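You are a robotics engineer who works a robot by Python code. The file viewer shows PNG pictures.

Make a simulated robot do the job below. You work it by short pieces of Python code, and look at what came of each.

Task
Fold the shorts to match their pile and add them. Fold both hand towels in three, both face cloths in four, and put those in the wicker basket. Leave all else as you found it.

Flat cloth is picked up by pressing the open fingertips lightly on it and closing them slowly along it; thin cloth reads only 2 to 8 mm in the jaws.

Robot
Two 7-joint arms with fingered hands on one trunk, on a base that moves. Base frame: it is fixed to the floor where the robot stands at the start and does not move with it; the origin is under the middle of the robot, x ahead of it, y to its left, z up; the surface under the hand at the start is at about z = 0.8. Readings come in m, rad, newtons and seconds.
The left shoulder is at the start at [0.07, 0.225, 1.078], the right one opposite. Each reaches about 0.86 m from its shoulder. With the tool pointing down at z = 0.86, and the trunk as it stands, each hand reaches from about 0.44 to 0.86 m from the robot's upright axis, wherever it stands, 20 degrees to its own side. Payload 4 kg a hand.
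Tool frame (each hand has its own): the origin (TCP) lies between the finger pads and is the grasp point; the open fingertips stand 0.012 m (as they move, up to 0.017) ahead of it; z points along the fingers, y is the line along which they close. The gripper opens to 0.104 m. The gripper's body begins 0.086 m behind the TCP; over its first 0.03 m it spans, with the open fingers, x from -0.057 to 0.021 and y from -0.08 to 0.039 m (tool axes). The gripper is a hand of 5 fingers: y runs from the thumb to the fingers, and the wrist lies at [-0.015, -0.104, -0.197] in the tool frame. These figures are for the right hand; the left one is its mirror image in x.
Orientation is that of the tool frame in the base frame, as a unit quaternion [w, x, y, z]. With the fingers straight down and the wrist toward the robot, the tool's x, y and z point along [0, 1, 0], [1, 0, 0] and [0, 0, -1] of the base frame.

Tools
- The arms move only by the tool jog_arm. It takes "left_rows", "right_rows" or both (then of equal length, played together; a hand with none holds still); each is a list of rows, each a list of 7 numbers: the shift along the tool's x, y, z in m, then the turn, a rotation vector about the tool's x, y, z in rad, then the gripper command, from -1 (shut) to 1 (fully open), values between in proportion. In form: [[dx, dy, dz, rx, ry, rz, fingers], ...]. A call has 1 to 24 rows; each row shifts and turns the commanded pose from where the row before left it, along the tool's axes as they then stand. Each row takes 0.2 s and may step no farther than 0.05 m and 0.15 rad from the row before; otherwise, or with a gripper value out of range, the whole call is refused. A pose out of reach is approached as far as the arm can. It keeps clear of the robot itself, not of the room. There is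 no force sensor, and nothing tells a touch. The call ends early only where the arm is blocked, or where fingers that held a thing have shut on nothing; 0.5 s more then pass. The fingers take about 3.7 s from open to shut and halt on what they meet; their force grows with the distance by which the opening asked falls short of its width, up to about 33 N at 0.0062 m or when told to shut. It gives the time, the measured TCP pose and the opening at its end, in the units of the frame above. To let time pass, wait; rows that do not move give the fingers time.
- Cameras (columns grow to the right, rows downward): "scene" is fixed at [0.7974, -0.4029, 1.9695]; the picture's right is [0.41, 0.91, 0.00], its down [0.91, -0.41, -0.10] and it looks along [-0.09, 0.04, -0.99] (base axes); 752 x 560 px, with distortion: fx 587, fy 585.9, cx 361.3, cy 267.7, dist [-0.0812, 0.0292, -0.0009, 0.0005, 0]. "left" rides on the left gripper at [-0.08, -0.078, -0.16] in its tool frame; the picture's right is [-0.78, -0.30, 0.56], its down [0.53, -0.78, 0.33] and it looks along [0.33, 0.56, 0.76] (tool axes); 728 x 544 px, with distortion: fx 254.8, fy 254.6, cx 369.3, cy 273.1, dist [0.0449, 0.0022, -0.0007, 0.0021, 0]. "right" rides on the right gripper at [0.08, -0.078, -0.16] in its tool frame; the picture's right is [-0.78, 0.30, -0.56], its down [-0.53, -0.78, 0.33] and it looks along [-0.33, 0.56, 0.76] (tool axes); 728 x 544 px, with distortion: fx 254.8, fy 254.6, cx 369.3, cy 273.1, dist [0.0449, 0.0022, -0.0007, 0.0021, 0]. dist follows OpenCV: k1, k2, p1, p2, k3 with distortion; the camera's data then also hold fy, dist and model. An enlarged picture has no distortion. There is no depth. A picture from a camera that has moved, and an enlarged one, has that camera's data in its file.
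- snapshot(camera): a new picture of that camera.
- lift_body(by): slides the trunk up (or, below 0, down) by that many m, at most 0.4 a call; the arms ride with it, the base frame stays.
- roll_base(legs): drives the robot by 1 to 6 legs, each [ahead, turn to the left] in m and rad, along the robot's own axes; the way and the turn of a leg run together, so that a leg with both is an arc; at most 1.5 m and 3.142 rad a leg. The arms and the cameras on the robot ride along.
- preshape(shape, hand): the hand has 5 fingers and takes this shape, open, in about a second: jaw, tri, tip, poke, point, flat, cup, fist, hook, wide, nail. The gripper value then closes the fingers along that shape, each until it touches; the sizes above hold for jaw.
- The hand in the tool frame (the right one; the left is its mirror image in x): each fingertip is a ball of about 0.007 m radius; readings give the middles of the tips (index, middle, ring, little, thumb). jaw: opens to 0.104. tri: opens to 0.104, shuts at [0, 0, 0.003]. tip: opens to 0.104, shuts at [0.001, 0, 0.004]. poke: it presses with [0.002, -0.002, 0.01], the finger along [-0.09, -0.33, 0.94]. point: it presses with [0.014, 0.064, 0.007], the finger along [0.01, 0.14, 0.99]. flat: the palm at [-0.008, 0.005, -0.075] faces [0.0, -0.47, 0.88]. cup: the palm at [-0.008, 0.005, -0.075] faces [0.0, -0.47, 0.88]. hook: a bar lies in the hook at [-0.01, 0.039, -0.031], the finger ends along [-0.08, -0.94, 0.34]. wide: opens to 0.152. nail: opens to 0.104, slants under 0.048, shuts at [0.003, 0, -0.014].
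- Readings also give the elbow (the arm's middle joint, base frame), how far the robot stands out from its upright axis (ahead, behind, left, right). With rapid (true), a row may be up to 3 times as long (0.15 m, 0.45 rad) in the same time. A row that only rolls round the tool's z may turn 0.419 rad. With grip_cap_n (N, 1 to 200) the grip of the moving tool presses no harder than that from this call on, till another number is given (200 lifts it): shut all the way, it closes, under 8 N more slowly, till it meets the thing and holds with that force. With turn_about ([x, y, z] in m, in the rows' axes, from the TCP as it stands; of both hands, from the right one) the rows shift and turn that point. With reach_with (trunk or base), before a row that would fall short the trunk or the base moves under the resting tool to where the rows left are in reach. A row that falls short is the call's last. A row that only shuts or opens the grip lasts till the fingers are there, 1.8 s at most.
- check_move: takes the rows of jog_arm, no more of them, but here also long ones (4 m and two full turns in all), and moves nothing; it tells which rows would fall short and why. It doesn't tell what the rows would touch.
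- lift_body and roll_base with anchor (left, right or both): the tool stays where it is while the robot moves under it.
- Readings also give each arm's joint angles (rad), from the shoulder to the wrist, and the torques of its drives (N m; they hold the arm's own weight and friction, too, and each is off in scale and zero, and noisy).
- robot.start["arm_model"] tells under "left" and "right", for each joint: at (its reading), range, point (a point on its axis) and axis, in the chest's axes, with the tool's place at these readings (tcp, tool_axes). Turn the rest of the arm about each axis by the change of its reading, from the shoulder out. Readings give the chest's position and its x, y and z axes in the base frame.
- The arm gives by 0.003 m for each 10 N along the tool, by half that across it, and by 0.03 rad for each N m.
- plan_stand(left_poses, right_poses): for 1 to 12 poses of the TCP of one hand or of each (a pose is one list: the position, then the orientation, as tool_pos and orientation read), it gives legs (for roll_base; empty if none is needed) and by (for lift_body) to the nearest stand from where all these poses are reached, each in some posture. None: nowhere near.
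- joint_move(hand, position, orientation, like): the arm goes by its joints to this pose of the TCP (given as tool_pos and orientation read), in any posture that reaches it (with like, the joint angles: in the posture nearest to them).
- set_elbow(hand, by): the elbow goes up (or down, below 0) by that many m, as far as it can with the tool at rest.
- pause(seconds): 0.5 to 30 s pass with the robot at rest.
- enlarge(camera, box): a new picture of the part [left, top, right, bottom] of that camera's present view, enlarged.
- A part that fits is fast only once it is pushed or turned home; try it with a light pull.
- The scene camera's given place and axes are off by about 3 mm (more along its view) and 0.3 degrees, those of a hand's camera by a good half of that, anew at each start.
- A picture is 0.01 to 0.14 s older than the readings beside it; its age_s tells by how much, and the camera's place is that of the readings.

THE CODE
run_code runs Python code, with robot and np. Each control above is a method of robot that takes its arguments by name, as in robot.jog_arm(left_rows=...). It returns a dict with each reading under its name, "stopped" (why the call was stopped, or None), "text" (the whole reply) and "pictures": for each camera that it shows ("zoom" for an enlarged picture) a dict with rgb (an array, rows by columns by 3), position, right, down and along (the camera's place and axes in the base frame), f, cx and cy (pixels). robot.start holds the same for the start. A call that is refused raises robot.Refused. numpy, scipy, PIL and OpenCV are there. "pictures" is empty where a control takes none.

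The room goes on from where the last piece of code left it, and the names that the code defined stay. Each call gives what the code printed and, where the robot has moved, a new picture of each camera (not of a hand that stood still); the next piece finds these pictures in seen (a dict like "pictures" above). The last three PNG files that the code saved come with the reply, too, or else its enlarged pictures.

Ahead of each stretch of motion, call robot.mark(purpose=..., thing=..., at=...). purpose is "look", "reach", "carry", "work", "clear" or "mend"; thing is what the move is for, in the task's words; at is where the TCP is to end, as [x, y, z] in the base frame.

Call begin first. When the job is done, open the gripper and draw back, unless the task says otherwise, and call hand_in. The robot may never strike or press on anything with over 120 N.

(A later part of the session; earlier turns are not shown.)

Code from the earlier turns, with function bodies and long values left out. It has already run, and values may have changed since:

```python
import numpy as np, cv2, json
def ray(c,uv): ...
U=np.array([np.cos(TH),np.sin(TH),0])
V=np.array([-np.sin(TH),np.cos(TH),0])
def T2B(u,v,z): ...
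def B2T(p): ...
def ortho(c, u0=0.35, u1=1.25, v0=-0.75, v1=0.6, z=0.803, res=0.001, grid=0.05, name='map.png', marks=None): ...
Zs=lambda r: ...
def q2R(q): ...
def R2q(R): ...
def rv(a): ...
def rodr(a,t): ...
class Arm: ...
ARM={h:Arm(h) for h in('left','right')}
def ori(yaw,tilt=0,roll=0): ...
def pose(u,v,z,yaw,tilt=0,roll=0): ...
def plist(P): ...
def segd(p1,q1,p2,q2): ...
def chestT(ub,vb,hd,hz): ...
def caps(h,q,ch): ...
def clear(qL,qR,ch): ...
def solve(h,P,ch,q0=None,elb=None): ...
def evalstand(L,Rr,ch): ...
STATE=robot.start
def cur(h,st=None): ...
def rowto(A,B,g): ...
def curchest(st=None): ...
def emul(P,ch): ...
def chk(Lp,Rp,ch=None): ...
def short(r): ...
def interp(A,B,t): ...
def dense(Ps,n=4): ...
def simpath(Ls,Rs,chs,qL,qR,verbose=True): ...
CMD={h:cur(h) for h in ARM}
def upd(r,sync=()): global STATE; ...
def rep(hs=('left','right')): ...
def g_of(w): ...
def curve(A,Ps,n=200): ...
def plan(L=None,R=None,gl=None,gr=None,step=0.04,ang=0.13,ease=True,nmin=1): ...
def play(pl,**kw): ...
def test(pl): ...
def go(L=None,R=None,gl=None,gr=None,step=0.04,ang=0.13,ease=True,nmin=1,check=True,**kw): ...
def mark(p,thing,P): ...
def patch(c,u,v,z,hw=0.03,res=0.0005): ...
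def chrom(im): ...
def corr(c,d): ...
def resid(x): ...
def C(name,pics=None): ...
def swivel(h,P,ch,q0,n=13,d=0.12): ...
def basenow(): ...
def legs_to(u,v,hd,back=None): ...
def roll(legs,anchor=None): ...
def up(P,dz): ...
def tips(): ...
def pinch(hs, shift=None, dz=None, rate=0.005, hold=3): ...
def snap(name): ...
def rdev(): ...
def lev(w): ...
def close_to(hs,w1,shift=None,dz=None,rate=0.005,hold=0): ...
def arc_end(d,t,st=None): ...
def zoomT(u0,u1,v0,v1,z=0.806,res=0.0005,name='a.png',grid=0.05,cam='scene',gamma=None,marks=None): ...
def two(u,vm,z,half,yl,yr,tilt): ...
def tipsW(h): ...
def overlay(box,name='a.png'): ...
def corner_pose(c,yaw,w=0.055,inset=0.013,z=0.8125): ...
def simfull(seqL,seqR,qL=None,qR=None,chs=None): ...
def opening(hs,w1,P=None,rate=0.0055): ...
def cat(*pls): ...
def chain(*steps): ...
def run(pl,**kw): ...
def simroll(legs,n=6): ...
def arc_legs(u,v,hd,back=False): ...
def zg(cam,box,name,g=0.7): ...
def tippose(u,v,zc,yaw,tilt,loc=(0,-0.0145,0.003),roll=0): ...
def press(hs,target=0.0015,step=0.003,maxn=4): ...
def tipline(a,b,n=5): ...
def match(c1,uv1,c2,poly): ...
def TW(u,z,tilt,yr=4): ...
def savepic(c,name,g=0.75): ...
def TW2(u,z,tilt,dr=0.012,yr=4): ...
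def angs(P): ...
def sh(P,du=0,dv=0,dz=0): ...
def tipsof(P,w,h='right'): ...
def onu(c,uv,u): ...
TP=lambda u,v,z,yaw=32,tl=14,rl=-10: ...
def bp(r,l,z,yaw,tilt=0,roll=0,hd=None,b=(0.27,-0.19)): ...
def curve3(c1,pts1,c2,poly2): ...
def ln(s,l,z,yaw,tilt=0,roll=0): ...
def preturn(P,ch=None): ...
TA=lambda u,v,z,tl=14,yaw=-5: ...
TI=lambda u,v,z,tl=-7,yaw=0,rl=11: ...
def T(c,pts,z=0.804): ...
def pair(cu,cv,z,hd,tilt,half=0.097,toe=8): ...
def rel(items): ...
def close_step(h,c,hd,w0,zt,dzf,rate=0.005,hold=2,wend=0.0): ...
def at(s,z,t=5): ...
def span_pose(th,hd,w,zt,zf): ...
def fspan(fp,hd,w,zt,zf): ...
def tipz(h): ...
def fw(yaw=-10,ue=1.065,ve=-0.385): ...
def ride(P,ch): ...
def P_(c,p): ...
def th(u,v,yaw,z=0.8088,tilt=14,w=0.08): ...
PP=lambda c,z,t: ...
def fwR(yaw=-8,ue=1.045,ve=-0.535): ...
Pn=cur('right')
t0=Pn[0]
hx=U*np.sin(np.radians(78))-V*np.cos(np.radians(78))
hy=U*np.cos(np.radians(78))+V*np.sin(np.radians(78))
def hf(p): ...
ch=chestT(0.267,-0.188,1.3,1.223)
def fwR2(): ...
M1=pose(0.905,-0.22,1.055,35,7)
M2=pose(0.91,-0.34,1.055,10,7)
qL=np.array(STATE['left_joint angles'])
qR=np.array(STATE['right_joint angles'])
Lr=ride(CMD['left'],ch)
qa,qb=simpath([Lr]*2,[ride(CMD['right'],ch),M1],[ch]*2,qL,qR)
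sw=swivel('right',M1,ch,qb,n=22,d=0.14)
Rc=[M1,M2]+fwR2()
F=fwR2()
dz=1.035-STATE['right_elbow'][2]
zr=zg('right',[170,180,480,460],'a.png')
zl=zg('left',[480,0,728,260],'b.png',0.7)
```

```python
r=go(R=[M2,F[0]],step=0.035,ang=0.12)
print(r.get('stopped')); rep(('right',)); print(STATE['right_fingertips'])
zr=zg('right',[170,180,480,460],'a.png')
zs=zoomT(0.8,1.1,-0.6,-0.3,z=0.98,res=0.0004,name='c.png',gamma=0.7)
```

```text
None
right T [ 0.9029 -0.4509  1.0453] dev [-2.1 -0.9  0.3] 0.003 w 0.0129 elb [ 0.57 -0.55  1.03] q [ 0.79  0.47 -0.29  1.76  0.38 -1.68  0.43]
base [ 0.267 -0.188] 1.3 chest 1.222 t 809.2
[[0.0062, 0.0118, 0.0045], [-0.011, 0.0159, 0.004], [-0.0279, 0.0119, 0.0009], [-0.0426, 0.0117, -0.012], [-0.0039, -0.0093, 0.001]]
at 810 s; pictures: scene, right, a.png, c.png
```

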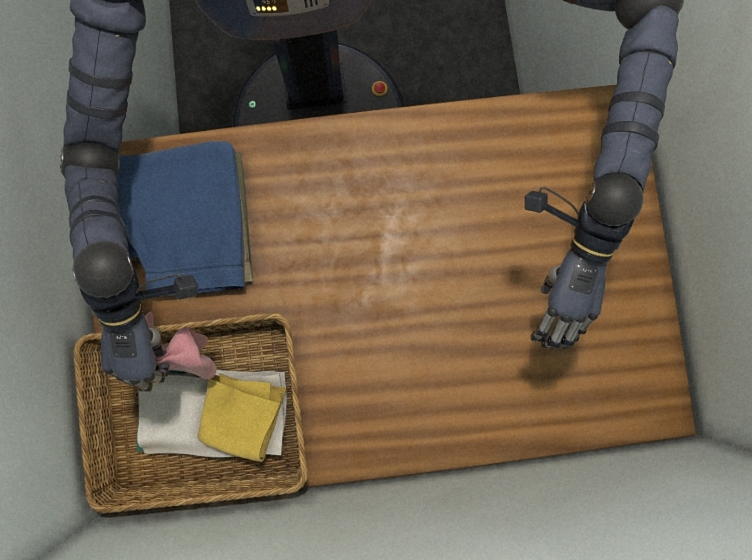

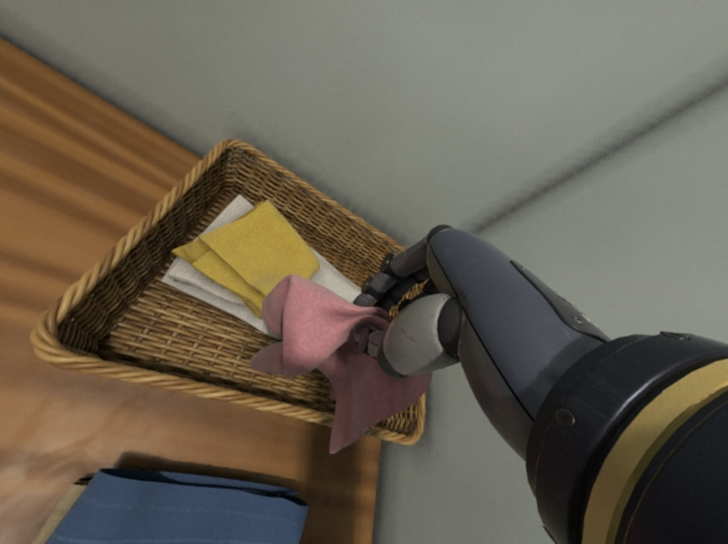

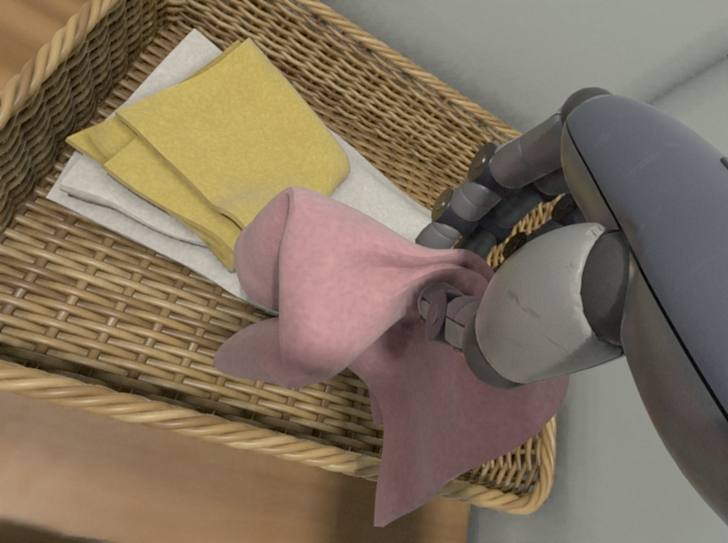

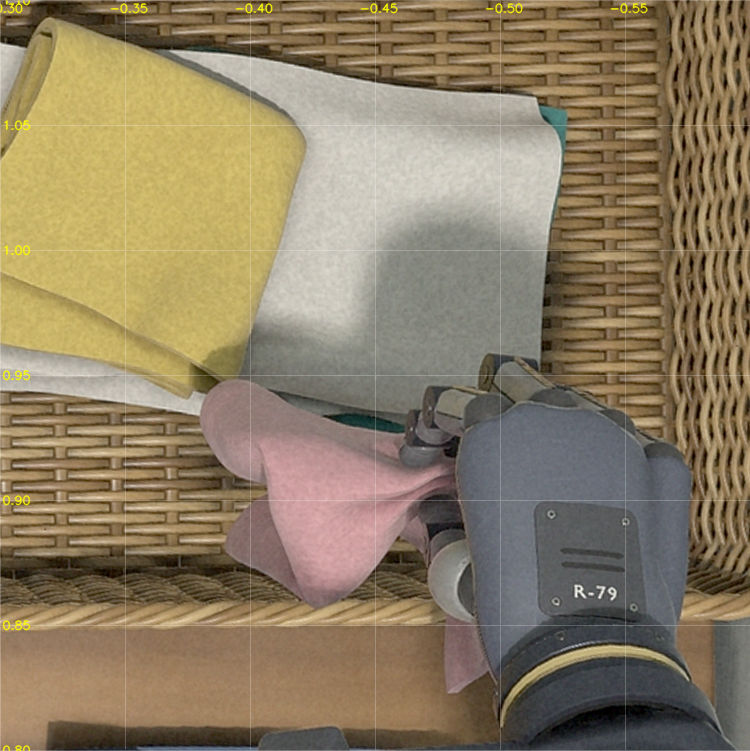

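```python
r=go(R=F[1:5],step=[0.028,0.025,0.018,0.018])
print(r.get('stopped')); rep(('right',)); print(STATE['right_fingertips'])
zr=zg('right',[140,200,500,510],'a.png')
zs=zoomT(0.85,1.15,-0.68,-0.35,z=0.86,res=0.0004,name='c.png',gamma=0.7)
```

```text
None
right T [ 1.0062 -0.5247  0.9222] dev [-1.8 -0.7  0.2] 0.004 w 0.0117 elb [ 0.58 -0.54  1.03] q [ 0.84  0.41 -0.3   1.11  0.31 -1.17  0.3 ]
base [ 0.267 -0.188] 1.3 chest 1.222 t 813.5
[[0.006, 0.0113, 0.0032], [-0.0107, 0.0146, 0.004], [-0.028, 0.0103, 0.0008], [-0.0434, 0.0105, -0.0123], [-0.0046, -0.0089, 0.0019]]
at 814 s; pictures: scene, right, a.png, c.png
```

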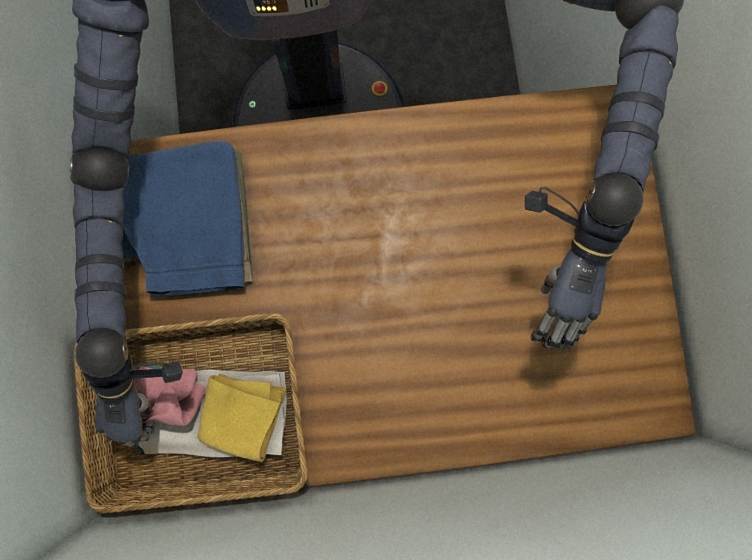

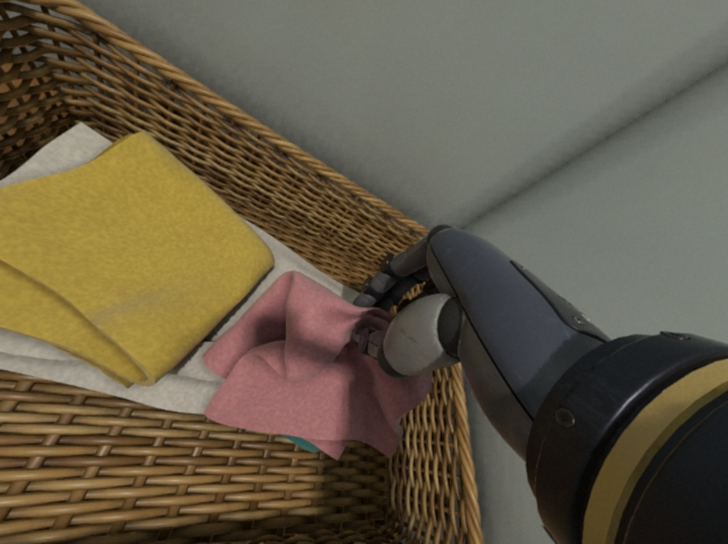

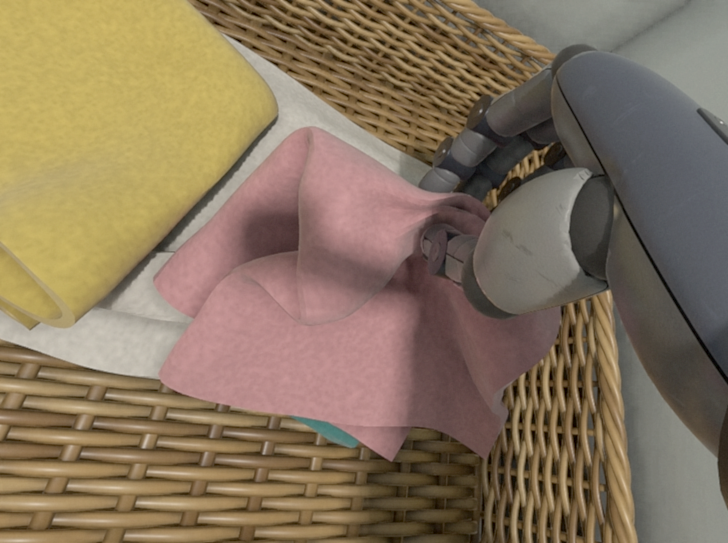

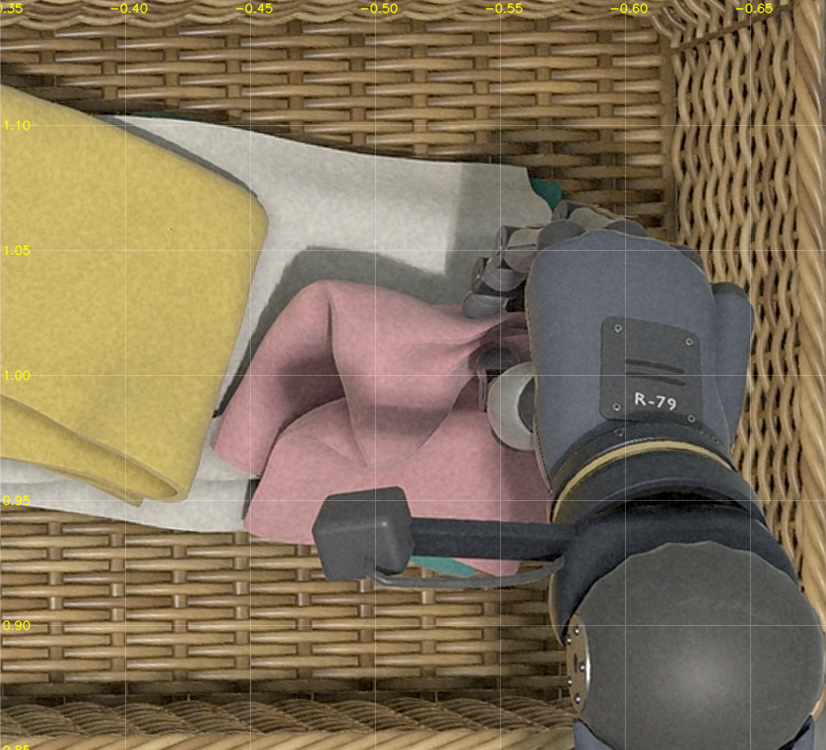

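```python
E1=pose(1.035,-0.531,0.905,-12,7);E2=pose(1.052,-0.535,0.887,-12,9)
r=go(R=[E1,E2],step=0.013)
print(r.get('stopped')); rep(('right',)); print(STATE['right_fingertips'])
zr=zg('right',[140,200,500,510],'a.png')
zs=zoomT(0.85,1.15,-0.68,-0.35,z=0.86,res=0.0004,name='c.png',gamma=0.7)
```

```text
None
right T [ 1.0496 -0.5361  0.8868] dev [-2.4 -1.1 -0.2] 0.005 w 0.0106 elb [ 0.61 -0.51  1.05] q [ 0.94  0.34 -0.32  0.79  0.27 -0.9   0.26]
base [ 0.267 -0.188] 1.3 chest 1.222 t 815.0
[[0.0066, 0.0121, 0.0042], [-0.0107, 0.0146, 0.004], [-0.028, 0.0103, 0.0008], [-0.0434, 0.0105, -0.0123], [-0.0039, -0.0085, 0.0022]]
at 815 s; pictures: scene, right, a.png, c.png
```

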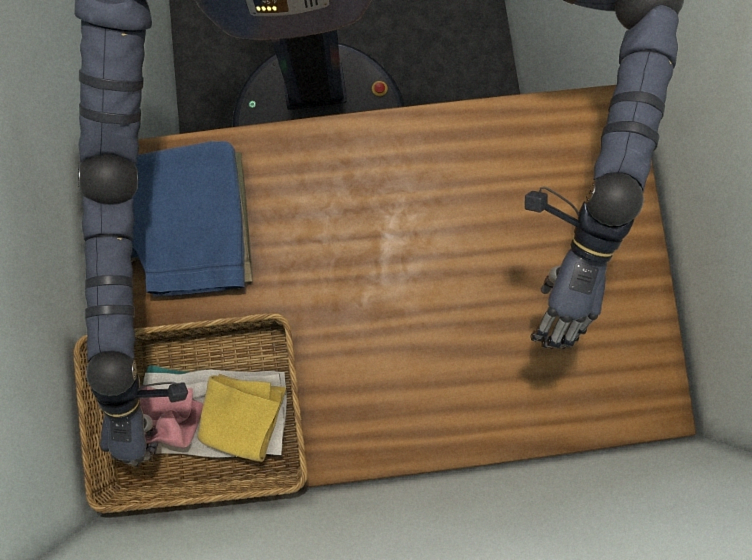

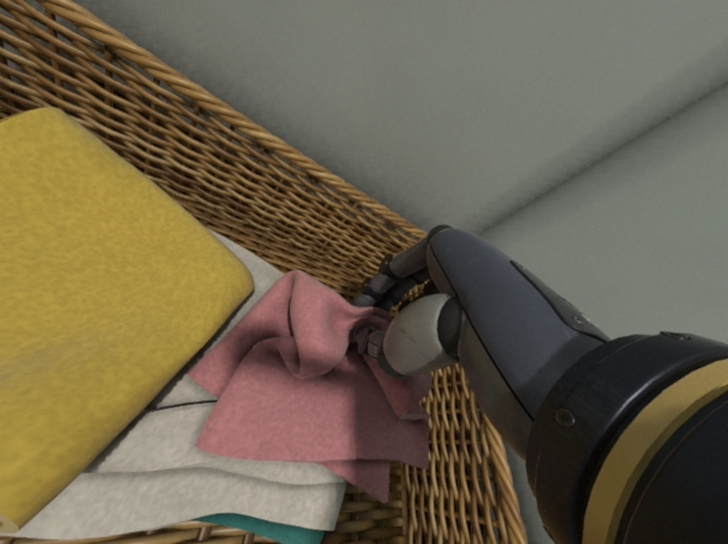

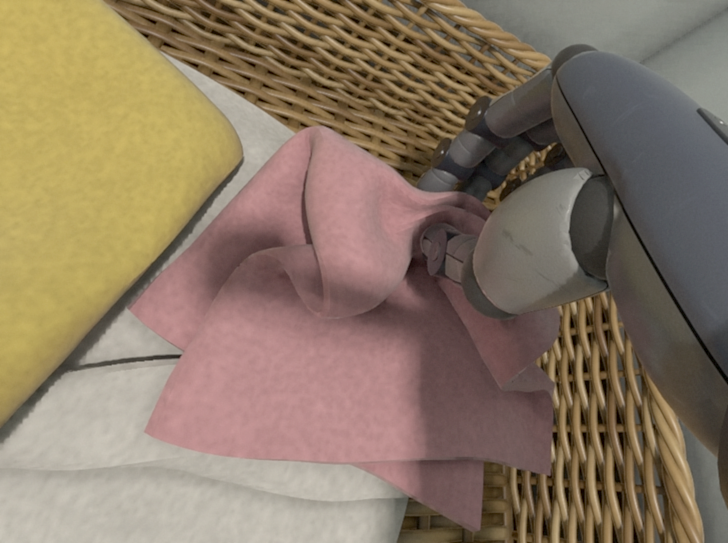

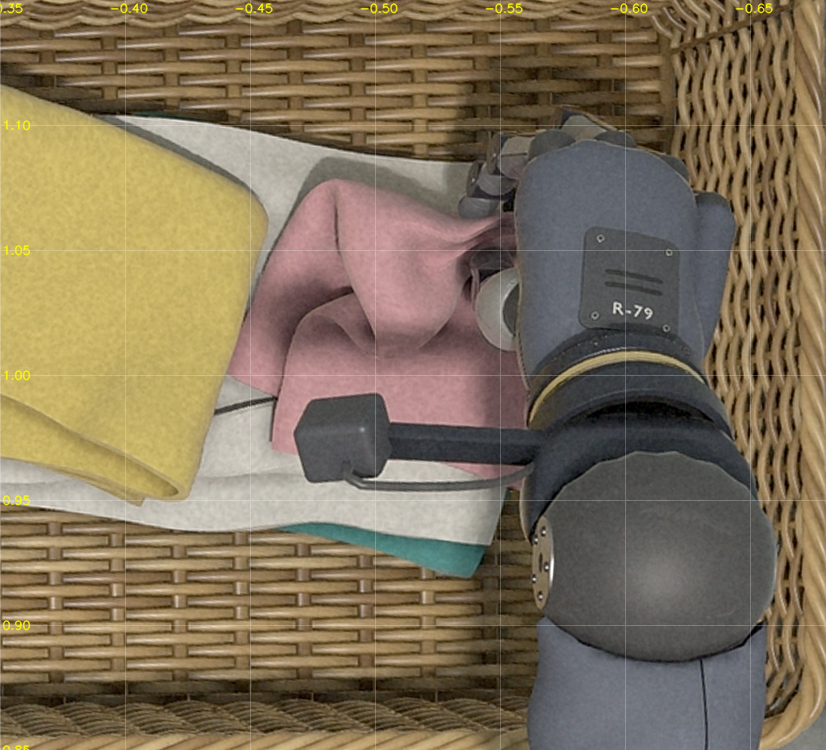

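```python
Bk=[pose(1.045,-0.533,0.93,-12,12),pose(1.055,-0.53,0.985,-12,24),pose(1.088,-0.53,0.99,-12,34),
    pose(1.09,-0.53,0.958,-12,36),pose(1.06,-0.524,0.93,-12,35),pose(1.02,-0.515,0.902,-12,33),pose(0.99,-0.509,0.884,-12,31)]
Wd=[pose(0.975,-0.506,0.892,-12,30),pose(0.935,-0.497,0.925,-12,28),pose(0.90,-0.44,1.0,-5,22)]
_=simfull([CMD['left']]*10,Bk+Wd)
def lowpts(P):
    return [B2T(P[0]+P[1]@np.array(v)).round(3).tolist() for v in [(0,-0.068,-0.06),(0,-0.08,-0.086),(0,-0.08,-0.116),(-0.015,-0.149,-0.197),(0.08,-0.11,-0.16),(-0.057,0.0,-0.03),(0,0.06,-0.05)]]
print(lowpts(Bk[-1]));print(lowpts(Wd[0]));print(lowpts(Wd[1]));print(lowpts(Bk[3]))
```

```text
0 err 0.0 arm/wall/body [0.34 0.1  0.27] eL [0.46 0.34 1.18] eR [ 0.61 -0.51  1.05] [ 1.2  1.2 -1.2  1.7  1.4 -0.7  0.1] [ 0.9  0.3 -0.3  0.8  0.3 -0.9  0.3]
1 err 0.0 arm/wall/body [0.34 0.1  0.27] eL [0.46 0.34 1.18] eR [ 0.6  -0.52  1.04] [ 1.2  1.2 -1.2  1.7  1.4 -0.7  0.1] [ 0.9  0.4 -0.3  1.   0.3 -1.   0.3]
2 err 0.0 arm/wall/body [0.34 0.11 0.27] eL [0.46 0.34 1.18] eR [ 0.58 -0.53  1.03] [ 1.2  1.2 -1.2  1.7  1.4 -0.7  0.1] [ 0.8  0.4 -0.3  1.2  0.2 -0.9  0.4]
3 err 0.0 arm/wall/body [0.34 0.11 0.26] eL [0.46 0.34 1.18] eR [ 0.59 -0.52  1.03] [ 1.2  1.2 -1.2  1.7  1.4 -0.7  0.1] [ 0.8  0.4 -0.3  1.1  0.  -0.7  0.5]
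4 err 0.0 arm/wall/body [0.34 0.12 0.25] eL [0.46 0.34 1.18] eR [ 0.58 -0.51  1.02] [ 1.2  1.2 -1.2  1.7  1.4 -0.7  0.1] [ 0.8  0.3 -0.3  1.  -0.1 -0.5  0.5]
5 err 0.0 arm/wall/body [0.34 0.12 0.24] eL [0.46 0.34 1.18] eR [ 0.55 -0.51  0.99] [ 1.2  1.2 -1.2  1.7  1.4 -0.7  0.1] [ 0.7  0.3 -0.2  1.1 -0.1 -0.6  0.5]
6 err 0.0 arm/wall/body [0.34 0.12 0.21] eL [0.46 0.34 1.18] eR [ 0.52 -0.52  0.97] [ 1.2  1.2 -1.2  1.7  1.4 -0.7  0.1] [ 0.5  0.4 -0.2  1.3 -0.1 -0.6  0.6]
7 err 0.0 arm/wall/body [0.34 0.12 0.2 ] eL [0.46 0.34 1.18] eR [ 0.5  -0.52  0.95] [ 1.2  1.2 -1.2  1.7  1.4 -0.7  0.1] [ 0.4  0.4 -0.2  1.4 -0.1 -0.7  0.6]
8 err 0.0 arm/wall/body [0.34 0.11 0.2 ] eL [0.46 0.34 1.18] eR [ 0.49 -0.53  0.95] [ 1.2  1.2 -1.2  1.7  1.4 -0.7  0.1] [ 0.4  0.4 -0.2  1.5 -0.1 -0.8  0.6]
9 err 0.0 arm/wall/body [0.34 0.1  0.2 ] eL [0.46 0.34 1.18] eR [ 0.47 -0.54  0.95] [ 1.2  1.2 -1.2  1.7  1.4 -0.7  0.1] [ 0.4  0.4 -0.2  1.7 -0.  -1.   0.6]
10 err 0.0 arm/wall/body [0.34 0.09 0.21] eL [0.46 0.34 1.18] eR [ 0.5  -0.55  0.97] [ 1.2  1.2 -1.2  1.7  1.4 -0.7  0.1] [ 0.5  0.5 -0.2  1.9  0.2 -1.3  0.5]
[[0.903, -0.49, 0.9], [0.88, -0.486, 0.917], [0.864, -0.482, 0.942], [0.763, -0.476, 0.976], [0.834, -0.394, 0.964], [0.963, -0.562, 0.91], [1.015, -0.514, 0.958]]
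[[0.888, -0.488, 0.91], [0.865, -0.483, 0.926], [0.85, -0.48, 0.952], [0.749, -0.473, 0.988], [0.82, -0.391, 0.976], [0.948, -0.559, 0.918], [1.001, -0.512, 0.965]]
[[0.849, -0.479, 0.946], [0.826, -0.474, 0.963], [0.813, -0.471, 0.99], [0.713, -0.465, 1.029], [0.783, -0.383, 1.015], [0.909, -0.55, 0.951], [0.964, -0.503, 0.997]]
[[1.002, -0.511, 0.967], [0.977, -0.506, 0.981], [0.96, -0.502, 1.005], [0.856, -0.496, 1.03], [0.928, -0.414, 1.023], [1.061, -0.582, 0.982], [1.109, -0.534, 1.034]]
at 815 s; pictures: none, as the robot has not moved
```

```python
mark('mend','pink face cloth',Bk[-1])
r=go(R=Bk[:3],step=0.025,ang=0.1)
print(r.get('stopped')); rep(('right',)); print(STATE['right_fingertips'])
zr=zg('right',[140,200,500,510],'a.png')
zs=zoomT(0.85,1.2,-0.68,-0.35,z=0.86,res=0.0004,name='c.png',gamma=0.7)
```

```text
None
right T [ 1.0858 -0.5306  0.99  ] dev [-2.2 -0.6  0. ] 0.007 w 0.0108 elb [ 0.59 -0.52  1.03] q [ 0.84  0.36 -0.28  1.07  0.02 -0.68  0.46]
base [ 0.267 -0.188] 1.3 chest 1.222 t 817.2
[[0.0051, 0.0126, 0.0043], [-0.011, 0.0165, 0.0049], [-0.027, 0.0086, 0.001], [-0.0434, 0.0105, -0.0123], [-0.004, -0.0084, 0.0013]]
at 818 s; pictures: scene, right, a.png, c.png
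```

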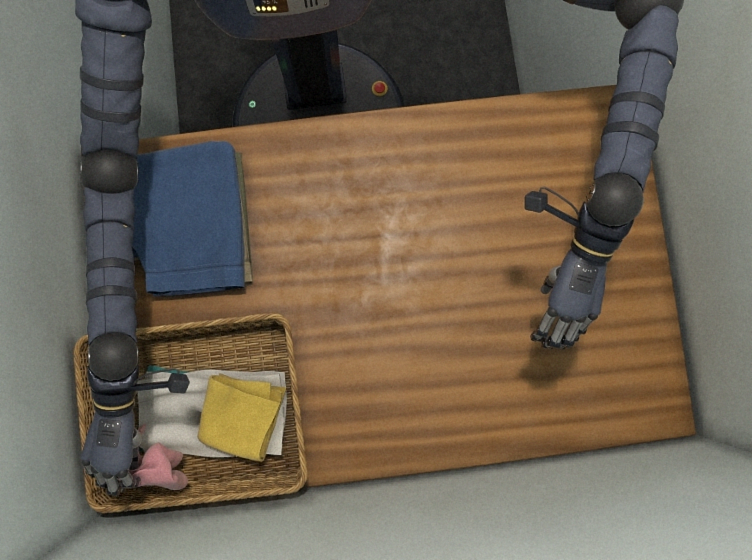

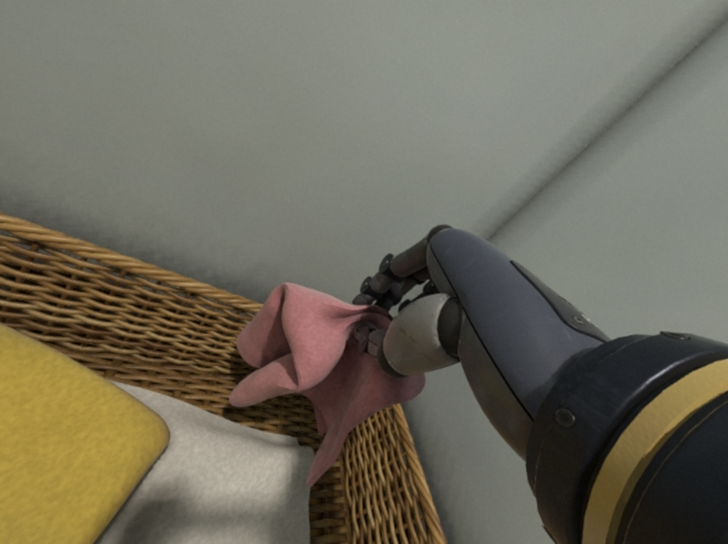

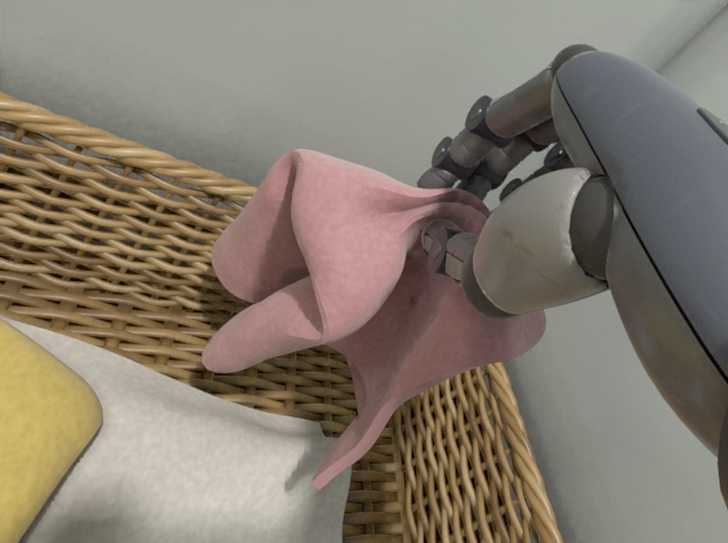

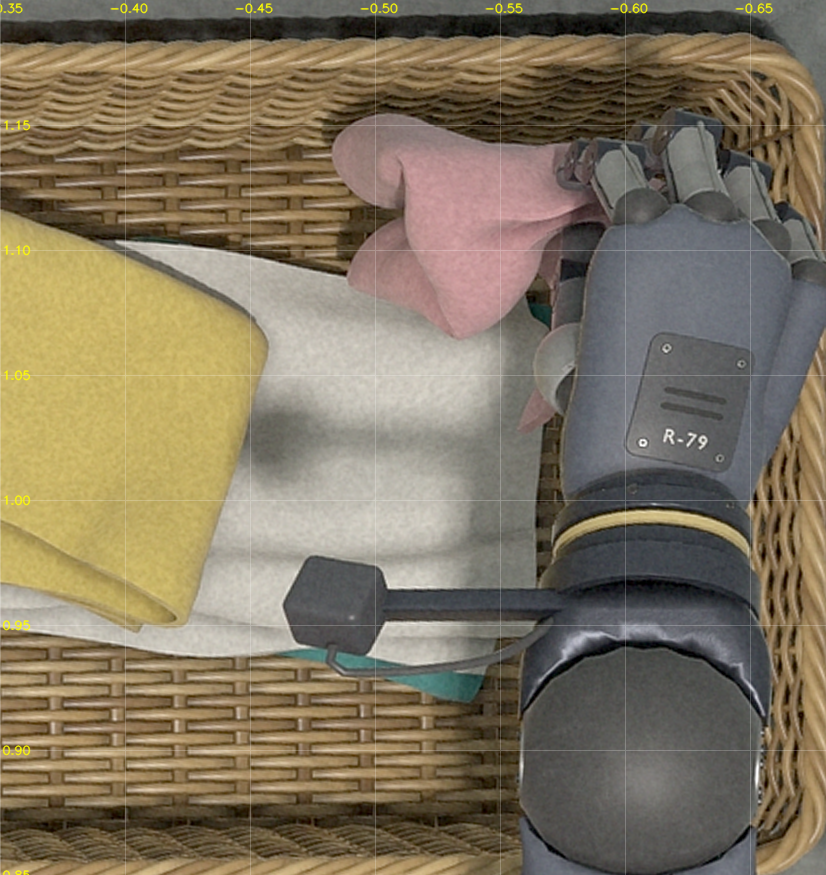

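```python
yT=12; cT=np.array([0.925,-0.105]); fT=np.array([np.cos(np.radians(yT)),np.sin(np.radians(yT))])
aT=lambda s,z,t: pose(*(cT+s*fT),z,yT,t)
Ob=[pose(1.04,-0.49,1.05,-8,32),pose(0.95,-0.32,1.06,2,30),pose(0.86,-0.16,1.02,10,30),aT(-0.095,0.935,32),aT(-0.06,0.90,33),aT(0,0.893,33)]
Dn=[aT(0.002,0.86,24),aT(-0.002,0.832,10)]
_=simfull([CMD['left']]*8,Ob+Dn)
```

```text
0 err 0.0 arm/wall/body [0.34 0.12 0.26] eL [0.46 0.34 1.18] eR [ 0.59 -0.52  1.03] [ 1.2  1.2 -1.2  1.7  1.4 -0.7  0.1] [ 0.8  0.4 -0.3  1.1  0.  -0.7  0.5]
1 err 0.0 arm/wall/body [0.34 0.11 0.26] eL [0.46 0.34 1.18] eR [ 0.57 -0.53  1.02] [ 1.2  1.2 -1.2  1.7  1.4 -0.7  0.1] [ 0.8  0.4 -0.3  1.4  0.1 -1.   0.4]
2 err 0.0 arm/wall/body [0.33 0.12 0.22] eL [0.46 0.34 1.18] eR [ 0.56 -0.48  0.99] [ 1.2  1.2 -1.2  1.7  1.4 -0.7  0.1] [ 0.7  0.3 -0.4  1.8  0.  -1.3  0.5]
3 err 0.0 arm/wall/body [0.2  0.12 0.15] eL [0.46 0.34 1.18] eR [ 0.53 -0.41  0.95] [ 1.2  1.2 -1.2  1.7  1.4 -0.7  0.1] [ 0.6  0.  -0.7  1.9 -0.2 -1.3  0.6]
4 err 0.0 arm/wall/body [0.2  0.12 0.11] eL [0.46 0.34 1.18] eR [ 0.48 -0.41  0.92] [ 1.2  1.2 -1.2  1.7  1.4 -0.7  0.1] [ 0.4  0.  -0.8  1.8 -0.4 -1.1  0.7]
5 err 0.0 arm/wall/body [0.21 0.12 0.11] eL [0.46 0.34 1.18] eR [ 0.49 -0.4   0.93] [ 1.2  1.2 -1.2  1.7  1.4 -0.7  0.1] [ 0.4  0.  -0.8  1.6 -0.5 -1.   0.8]
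6 err 0.0 arm/wall/body [0.21 0.12 0.12] eL [0.46 0.34 1.18] eR [ 0.52 -0.38  0.95] [ 1.2  1.2 -1.2  1.7  1.4 -0.7  0.1] [ 0.5 -0.  -0.8  1.4 -0.5 -0.8  0.9]
7 err 0.0 arm/wall/body [0.21 0.12 0.13] eL [0.46 0.34 1.18] eR [ 0.54 -0.37  0.96] [ 1.2  1.2 -1.2  1.7  1.4 -0.7  0.1] [ 0.6 -0.1 -0.8  1.3 -0.3 -0.9  0.8]
8 err 0.0 arm/wall/body [0.2  0.12 0.14] eL [0.46 0.34 1.18] eR [ 0.56 -0.35  0.98] [ 1.2  1.2 -1.2  1.7  1.4 -0.7  0.1] [ 0.7 -0.1 -0.7  1.1 -0.1 -1.   0.6]
at 818 s; pictures: none, as the robot has not moved
```

```python
cT=np.array([0.965,-0.10])
Ob=[pose(1.045,-0.49,1.05,-8,31),pose(0.98,-0.32,1.06,2,26),pose(0.90,-0.16,1.02,10,24),aT(-0.085,0.94,27),aT(-0.055,0.903,31),aT(0,0.895,33)]
Dn=[aT(0.002,0.86,24),aT(-0.002,0.832,10)]
_=simfull([CMD['left']]*8,Ob+Dn)
print(test(plan(R=Ob+Dn)))
```

```text
0 err 0.0 arm/wall/body [0.34 0.12 0.26] eL [0.46 0.34 1.18] eR [ 0.59 -0.52  1.03] [ 1.2  1.2 -1.2  1.7  1.4 -0.7  0.1] [ 0.8  0.4 -0.3  1.1  0.  -0.7  0.5]
1 err 0.0 arm/wall/body [0.34 0.11 0.26] eL [0.46 0.34 1.18] eR [ 0.58 -0.53  1.03] [ 1.2  1.2 -1.2  1.7  1.4 -0.7  0.1] [ 0.8  0.4 -0.3  1.4  0.1 -1.   0.4]
2 err 0.0 arm/wall/body [0.33 0.12 0.23] eL [0.46 0.34 1.18] eR [ 0.59 -0.47  1.01] [ 1.2  1.2 -1.2  1.7  1.4 -0.7  0.1] [ 0.8  0.2 -0.4  1.6  0.1 -1.3  0.5]
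3 err 0.0 arm/wall/body [0.19 0.12 0.18] eL [0.46 0.34 1.18] eR [ 0.57 -0.4   0.98] [ 1.2  1.2 -1.2  1.7  1.4 -0.7  0.1] [ 0.7  0.  -0.7  1.7 -0.1 -1.4  0.6]
4 err 0.0 arm/wall/body [0.18 0.12 0.14] eL [0.46 0.34 1.18] eR [ 0.52 -0.39  0.95] [ 1.2  1.2 -1.2  1.7  1.4 -0.7  0.1] [ 0.5 -0.  -0.8  1.7 -0.3 -1.1  0.7]
5 err 0.0 arm/wall/body [0.19 0.12 0.13] eL [0.46 0.34 1.18] eR [ 0.52 -0.39  0.95] [ 1.2  1.2 -1.2  1.7  1.4 -0.7  0.1] [ 0.5 -0.  -0.8  1.5 -0.4 -0.9  0.8]
6 err 0.0 arm/wall/body [0.2  0.12 0.14] eL [0.46 0.34 1.18] eR [ 0.55 -0.36  0.97] [ 1.2  1.2 -1.2  1.7  1.4 -0.7  0.1] [ 0.6 -0.1 -0.8  1.2 -0.4 -0.8  0.9]
7 err 0.0 arm/wall/body [0.2  0.12 0.15] eL [0.46 0.34 1.18] eR [ 0.56 -0.35  0.98] [ 1.2  1.2 -1.2  1.7  1.4 -0.7  0.1] [ 0.7 -0.1 -0.8  1.1 -0.3 -0.8  0.8]
8 err 0.0 arm/wall/body [0.18 0.12 0.16] eL [0.46 0.34 1.18] eR [ 0.59 -0.33  1.01] [ 1.2  1.2 -1.2  1.7  1.4 -0.7  0.1] [ 0.8 -0.2 -0.7  0.9 -0.  -0.9  0.6]
[]
at 819 s; pictures: scene
```

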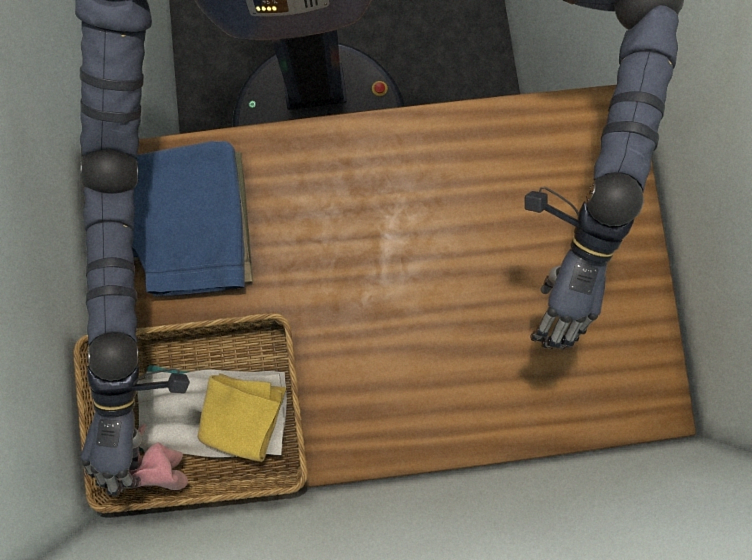

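```python
mark('mend','pink face cloth',Dn[-1])
r=go(R=Ob,step=[0.035,0.04,0.04,0.03,0.022,0.02],ang=0.12)
print(r.get('stopped')); rep(('right',)); print(STATE['right_fingertips'])
zr=zg('right',[140,200,500,510],'a.png')
zs=zoomT(0.8,1.12,-0.25,0.05,z=0.83,res=0.0004,name='c.png',gamma=0.7)
zl=zg('left',[480,40,728,300],'b.png',0.7)
```

```text
None
right T [ 0.9647 -0.1001  0.8961] dev [-0.3 -0.1  1.1] 0.006 w 0.0097 elb [ 0.57 -0.39  0.99] q [ 0.76 -0.01 -0.96  1.19 -0.36 -0.81  1.06]
base [ 0.267 -0.188] 1.3 chest 1.222 t 824.0
[[0.0065, 0.0141, 0.0043], [-0.0108, 0.015, 0.0047], [-0.028, 0.008, -0.0006], [-0.0429, 0.0086, -0.0123], [-0.0007, -0.0075, 0.0014]]
at 824 s; pictures: scene, right, a.png, c.png, b.png
```

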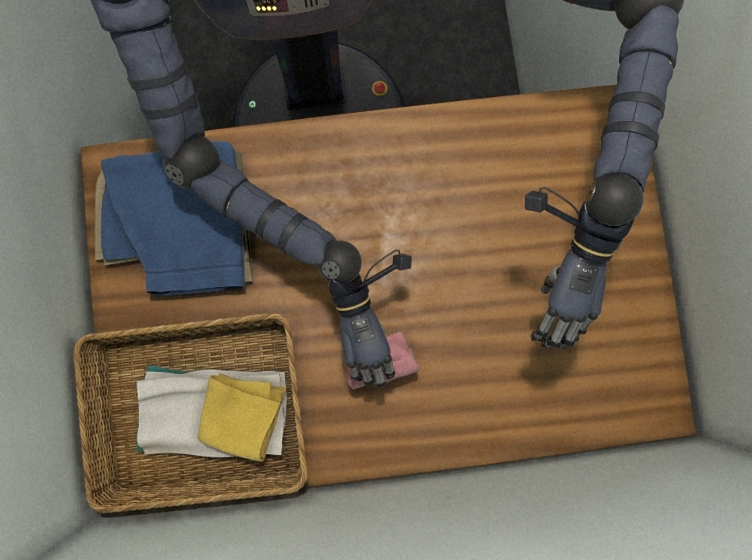

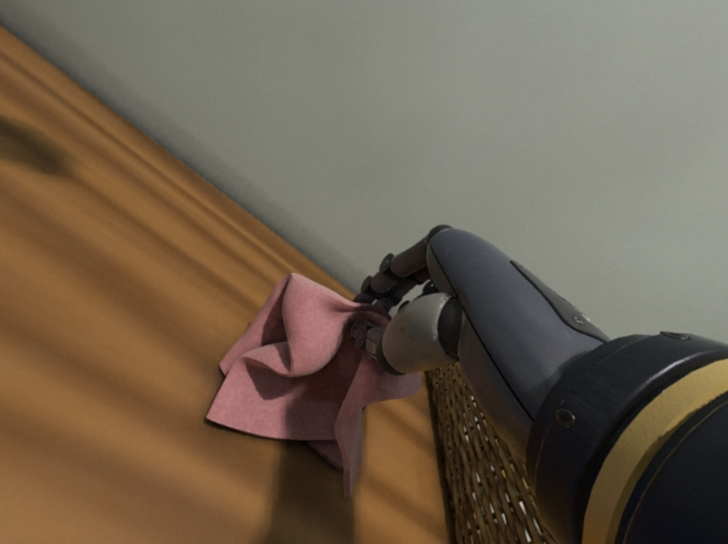

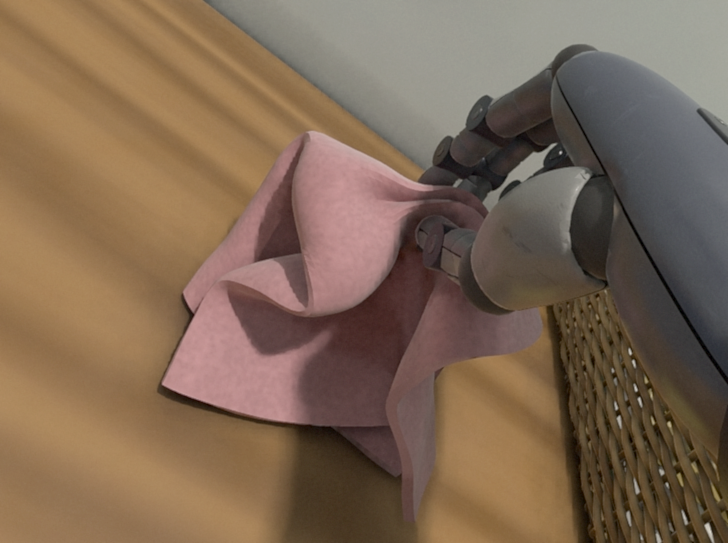

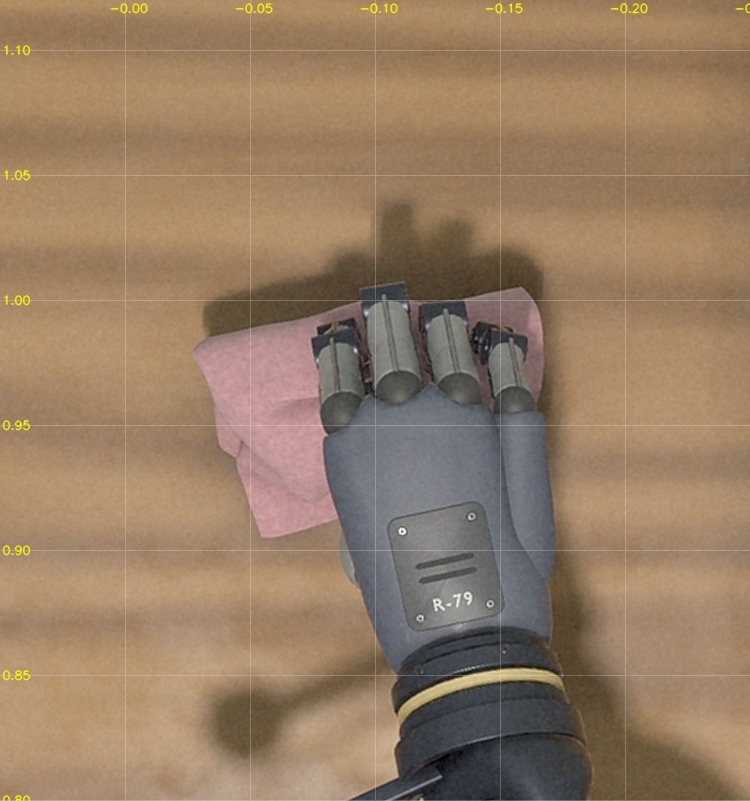

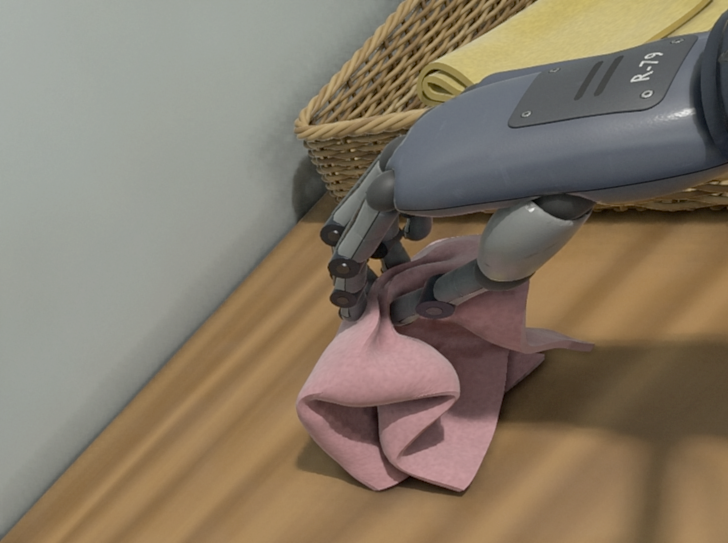

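```python
r=go(R=[aT(0.006,0.925,38)],step=0.012)
print(r.get('stopped')); rep(('right',))
zr=zg('right',[140,200,500,510],'a.png')
zl=zg('left',[520,80,728,260],'b.png',0.7)
```

```text
None
right T [ 0.9707 -0.099   0.926 ] dev [-0.2 -0.2  1. ] 0.005 w 0.0097 elb [ 0.57 -0.39  0.99] q [ 0.76 -0.   -0.94  1.24 -0.44 -0.8   1.09]
base [ 0.267 -0.188] 1.3 chest 1.222 t 825.2
at 826 s; pictures: scene, right, a.png, b.png
```

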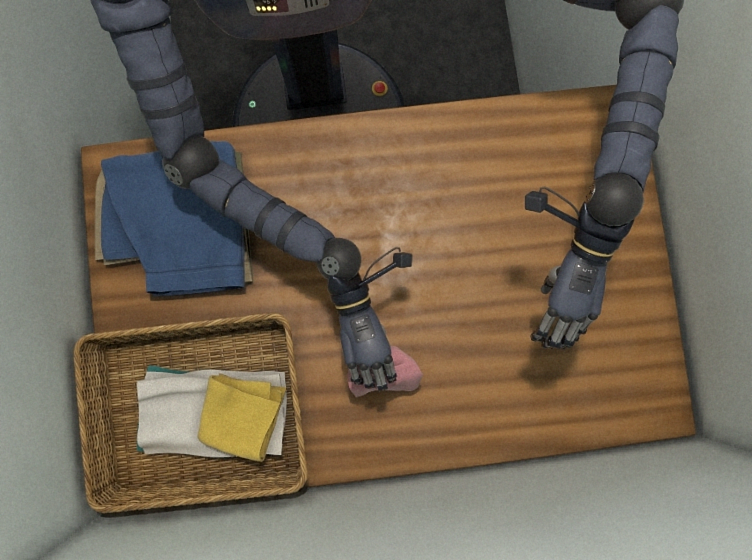

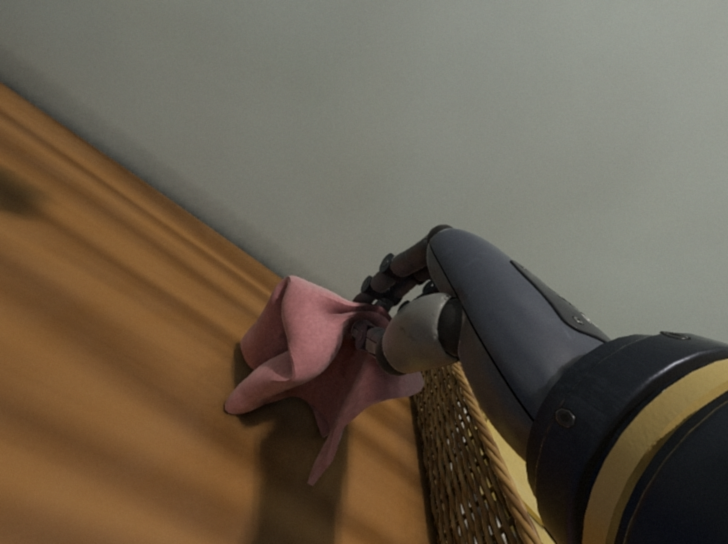

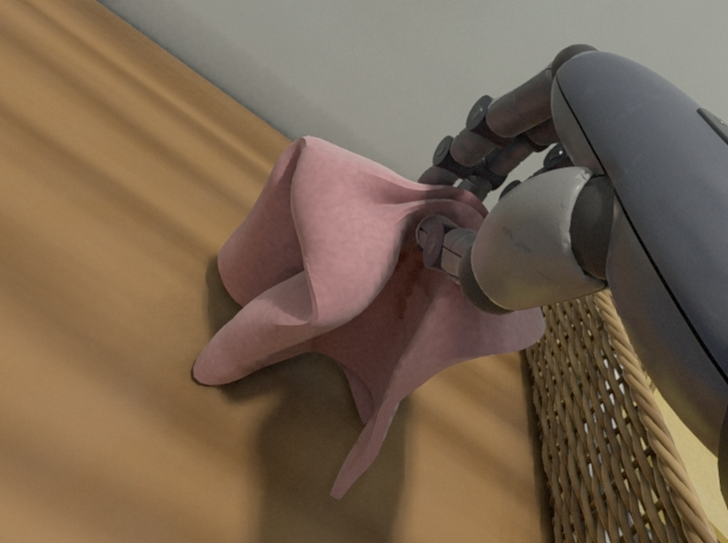

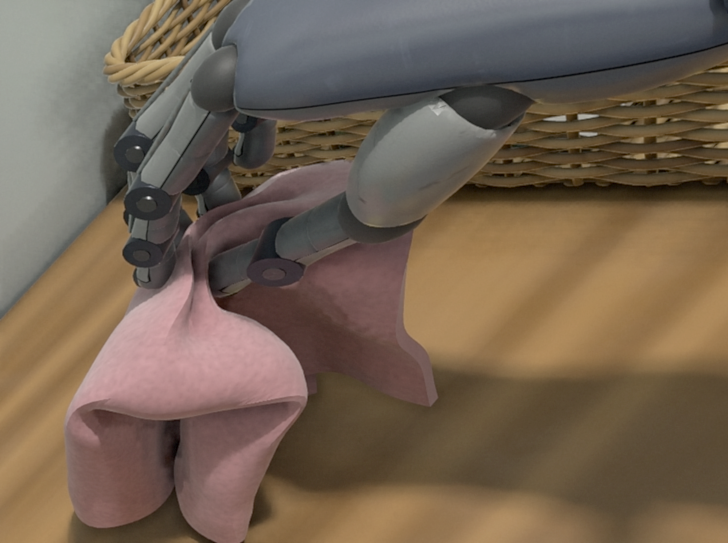

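```python
r=go(R=[aT(0.004,0.89,36),aT(0.004,0.862,26),aT(0.008,0.843,15)],step=0.014,ang=0.09)
print(r.get('stopped')); rep(('right',))
zr=zg('right',[140,200,500,510],'a.png')
zl=zg('left',[520,110,728,290],'b.png',0.7)
zs=zoomT(0.8,1.12,-0.25,0.05,z=0.82,res=0.0004,name='c.png',gamma=0.7)
```

```text
None
right T [ 0.9723 -0.0984  0.844 ] dev [-0.6 -0.   1. ] 0.007 w 0.0099 elb [ 0.62 -0.37  1.04] q [ 0.98 -0.06 -1.17  0.89  0.13 -0.84  0.97]
base [ 0.267 -0.188] 1.3 chest 1.222 t 827.9
at 828 s; pictures: scene, right, a.png, b.png, c.png
```

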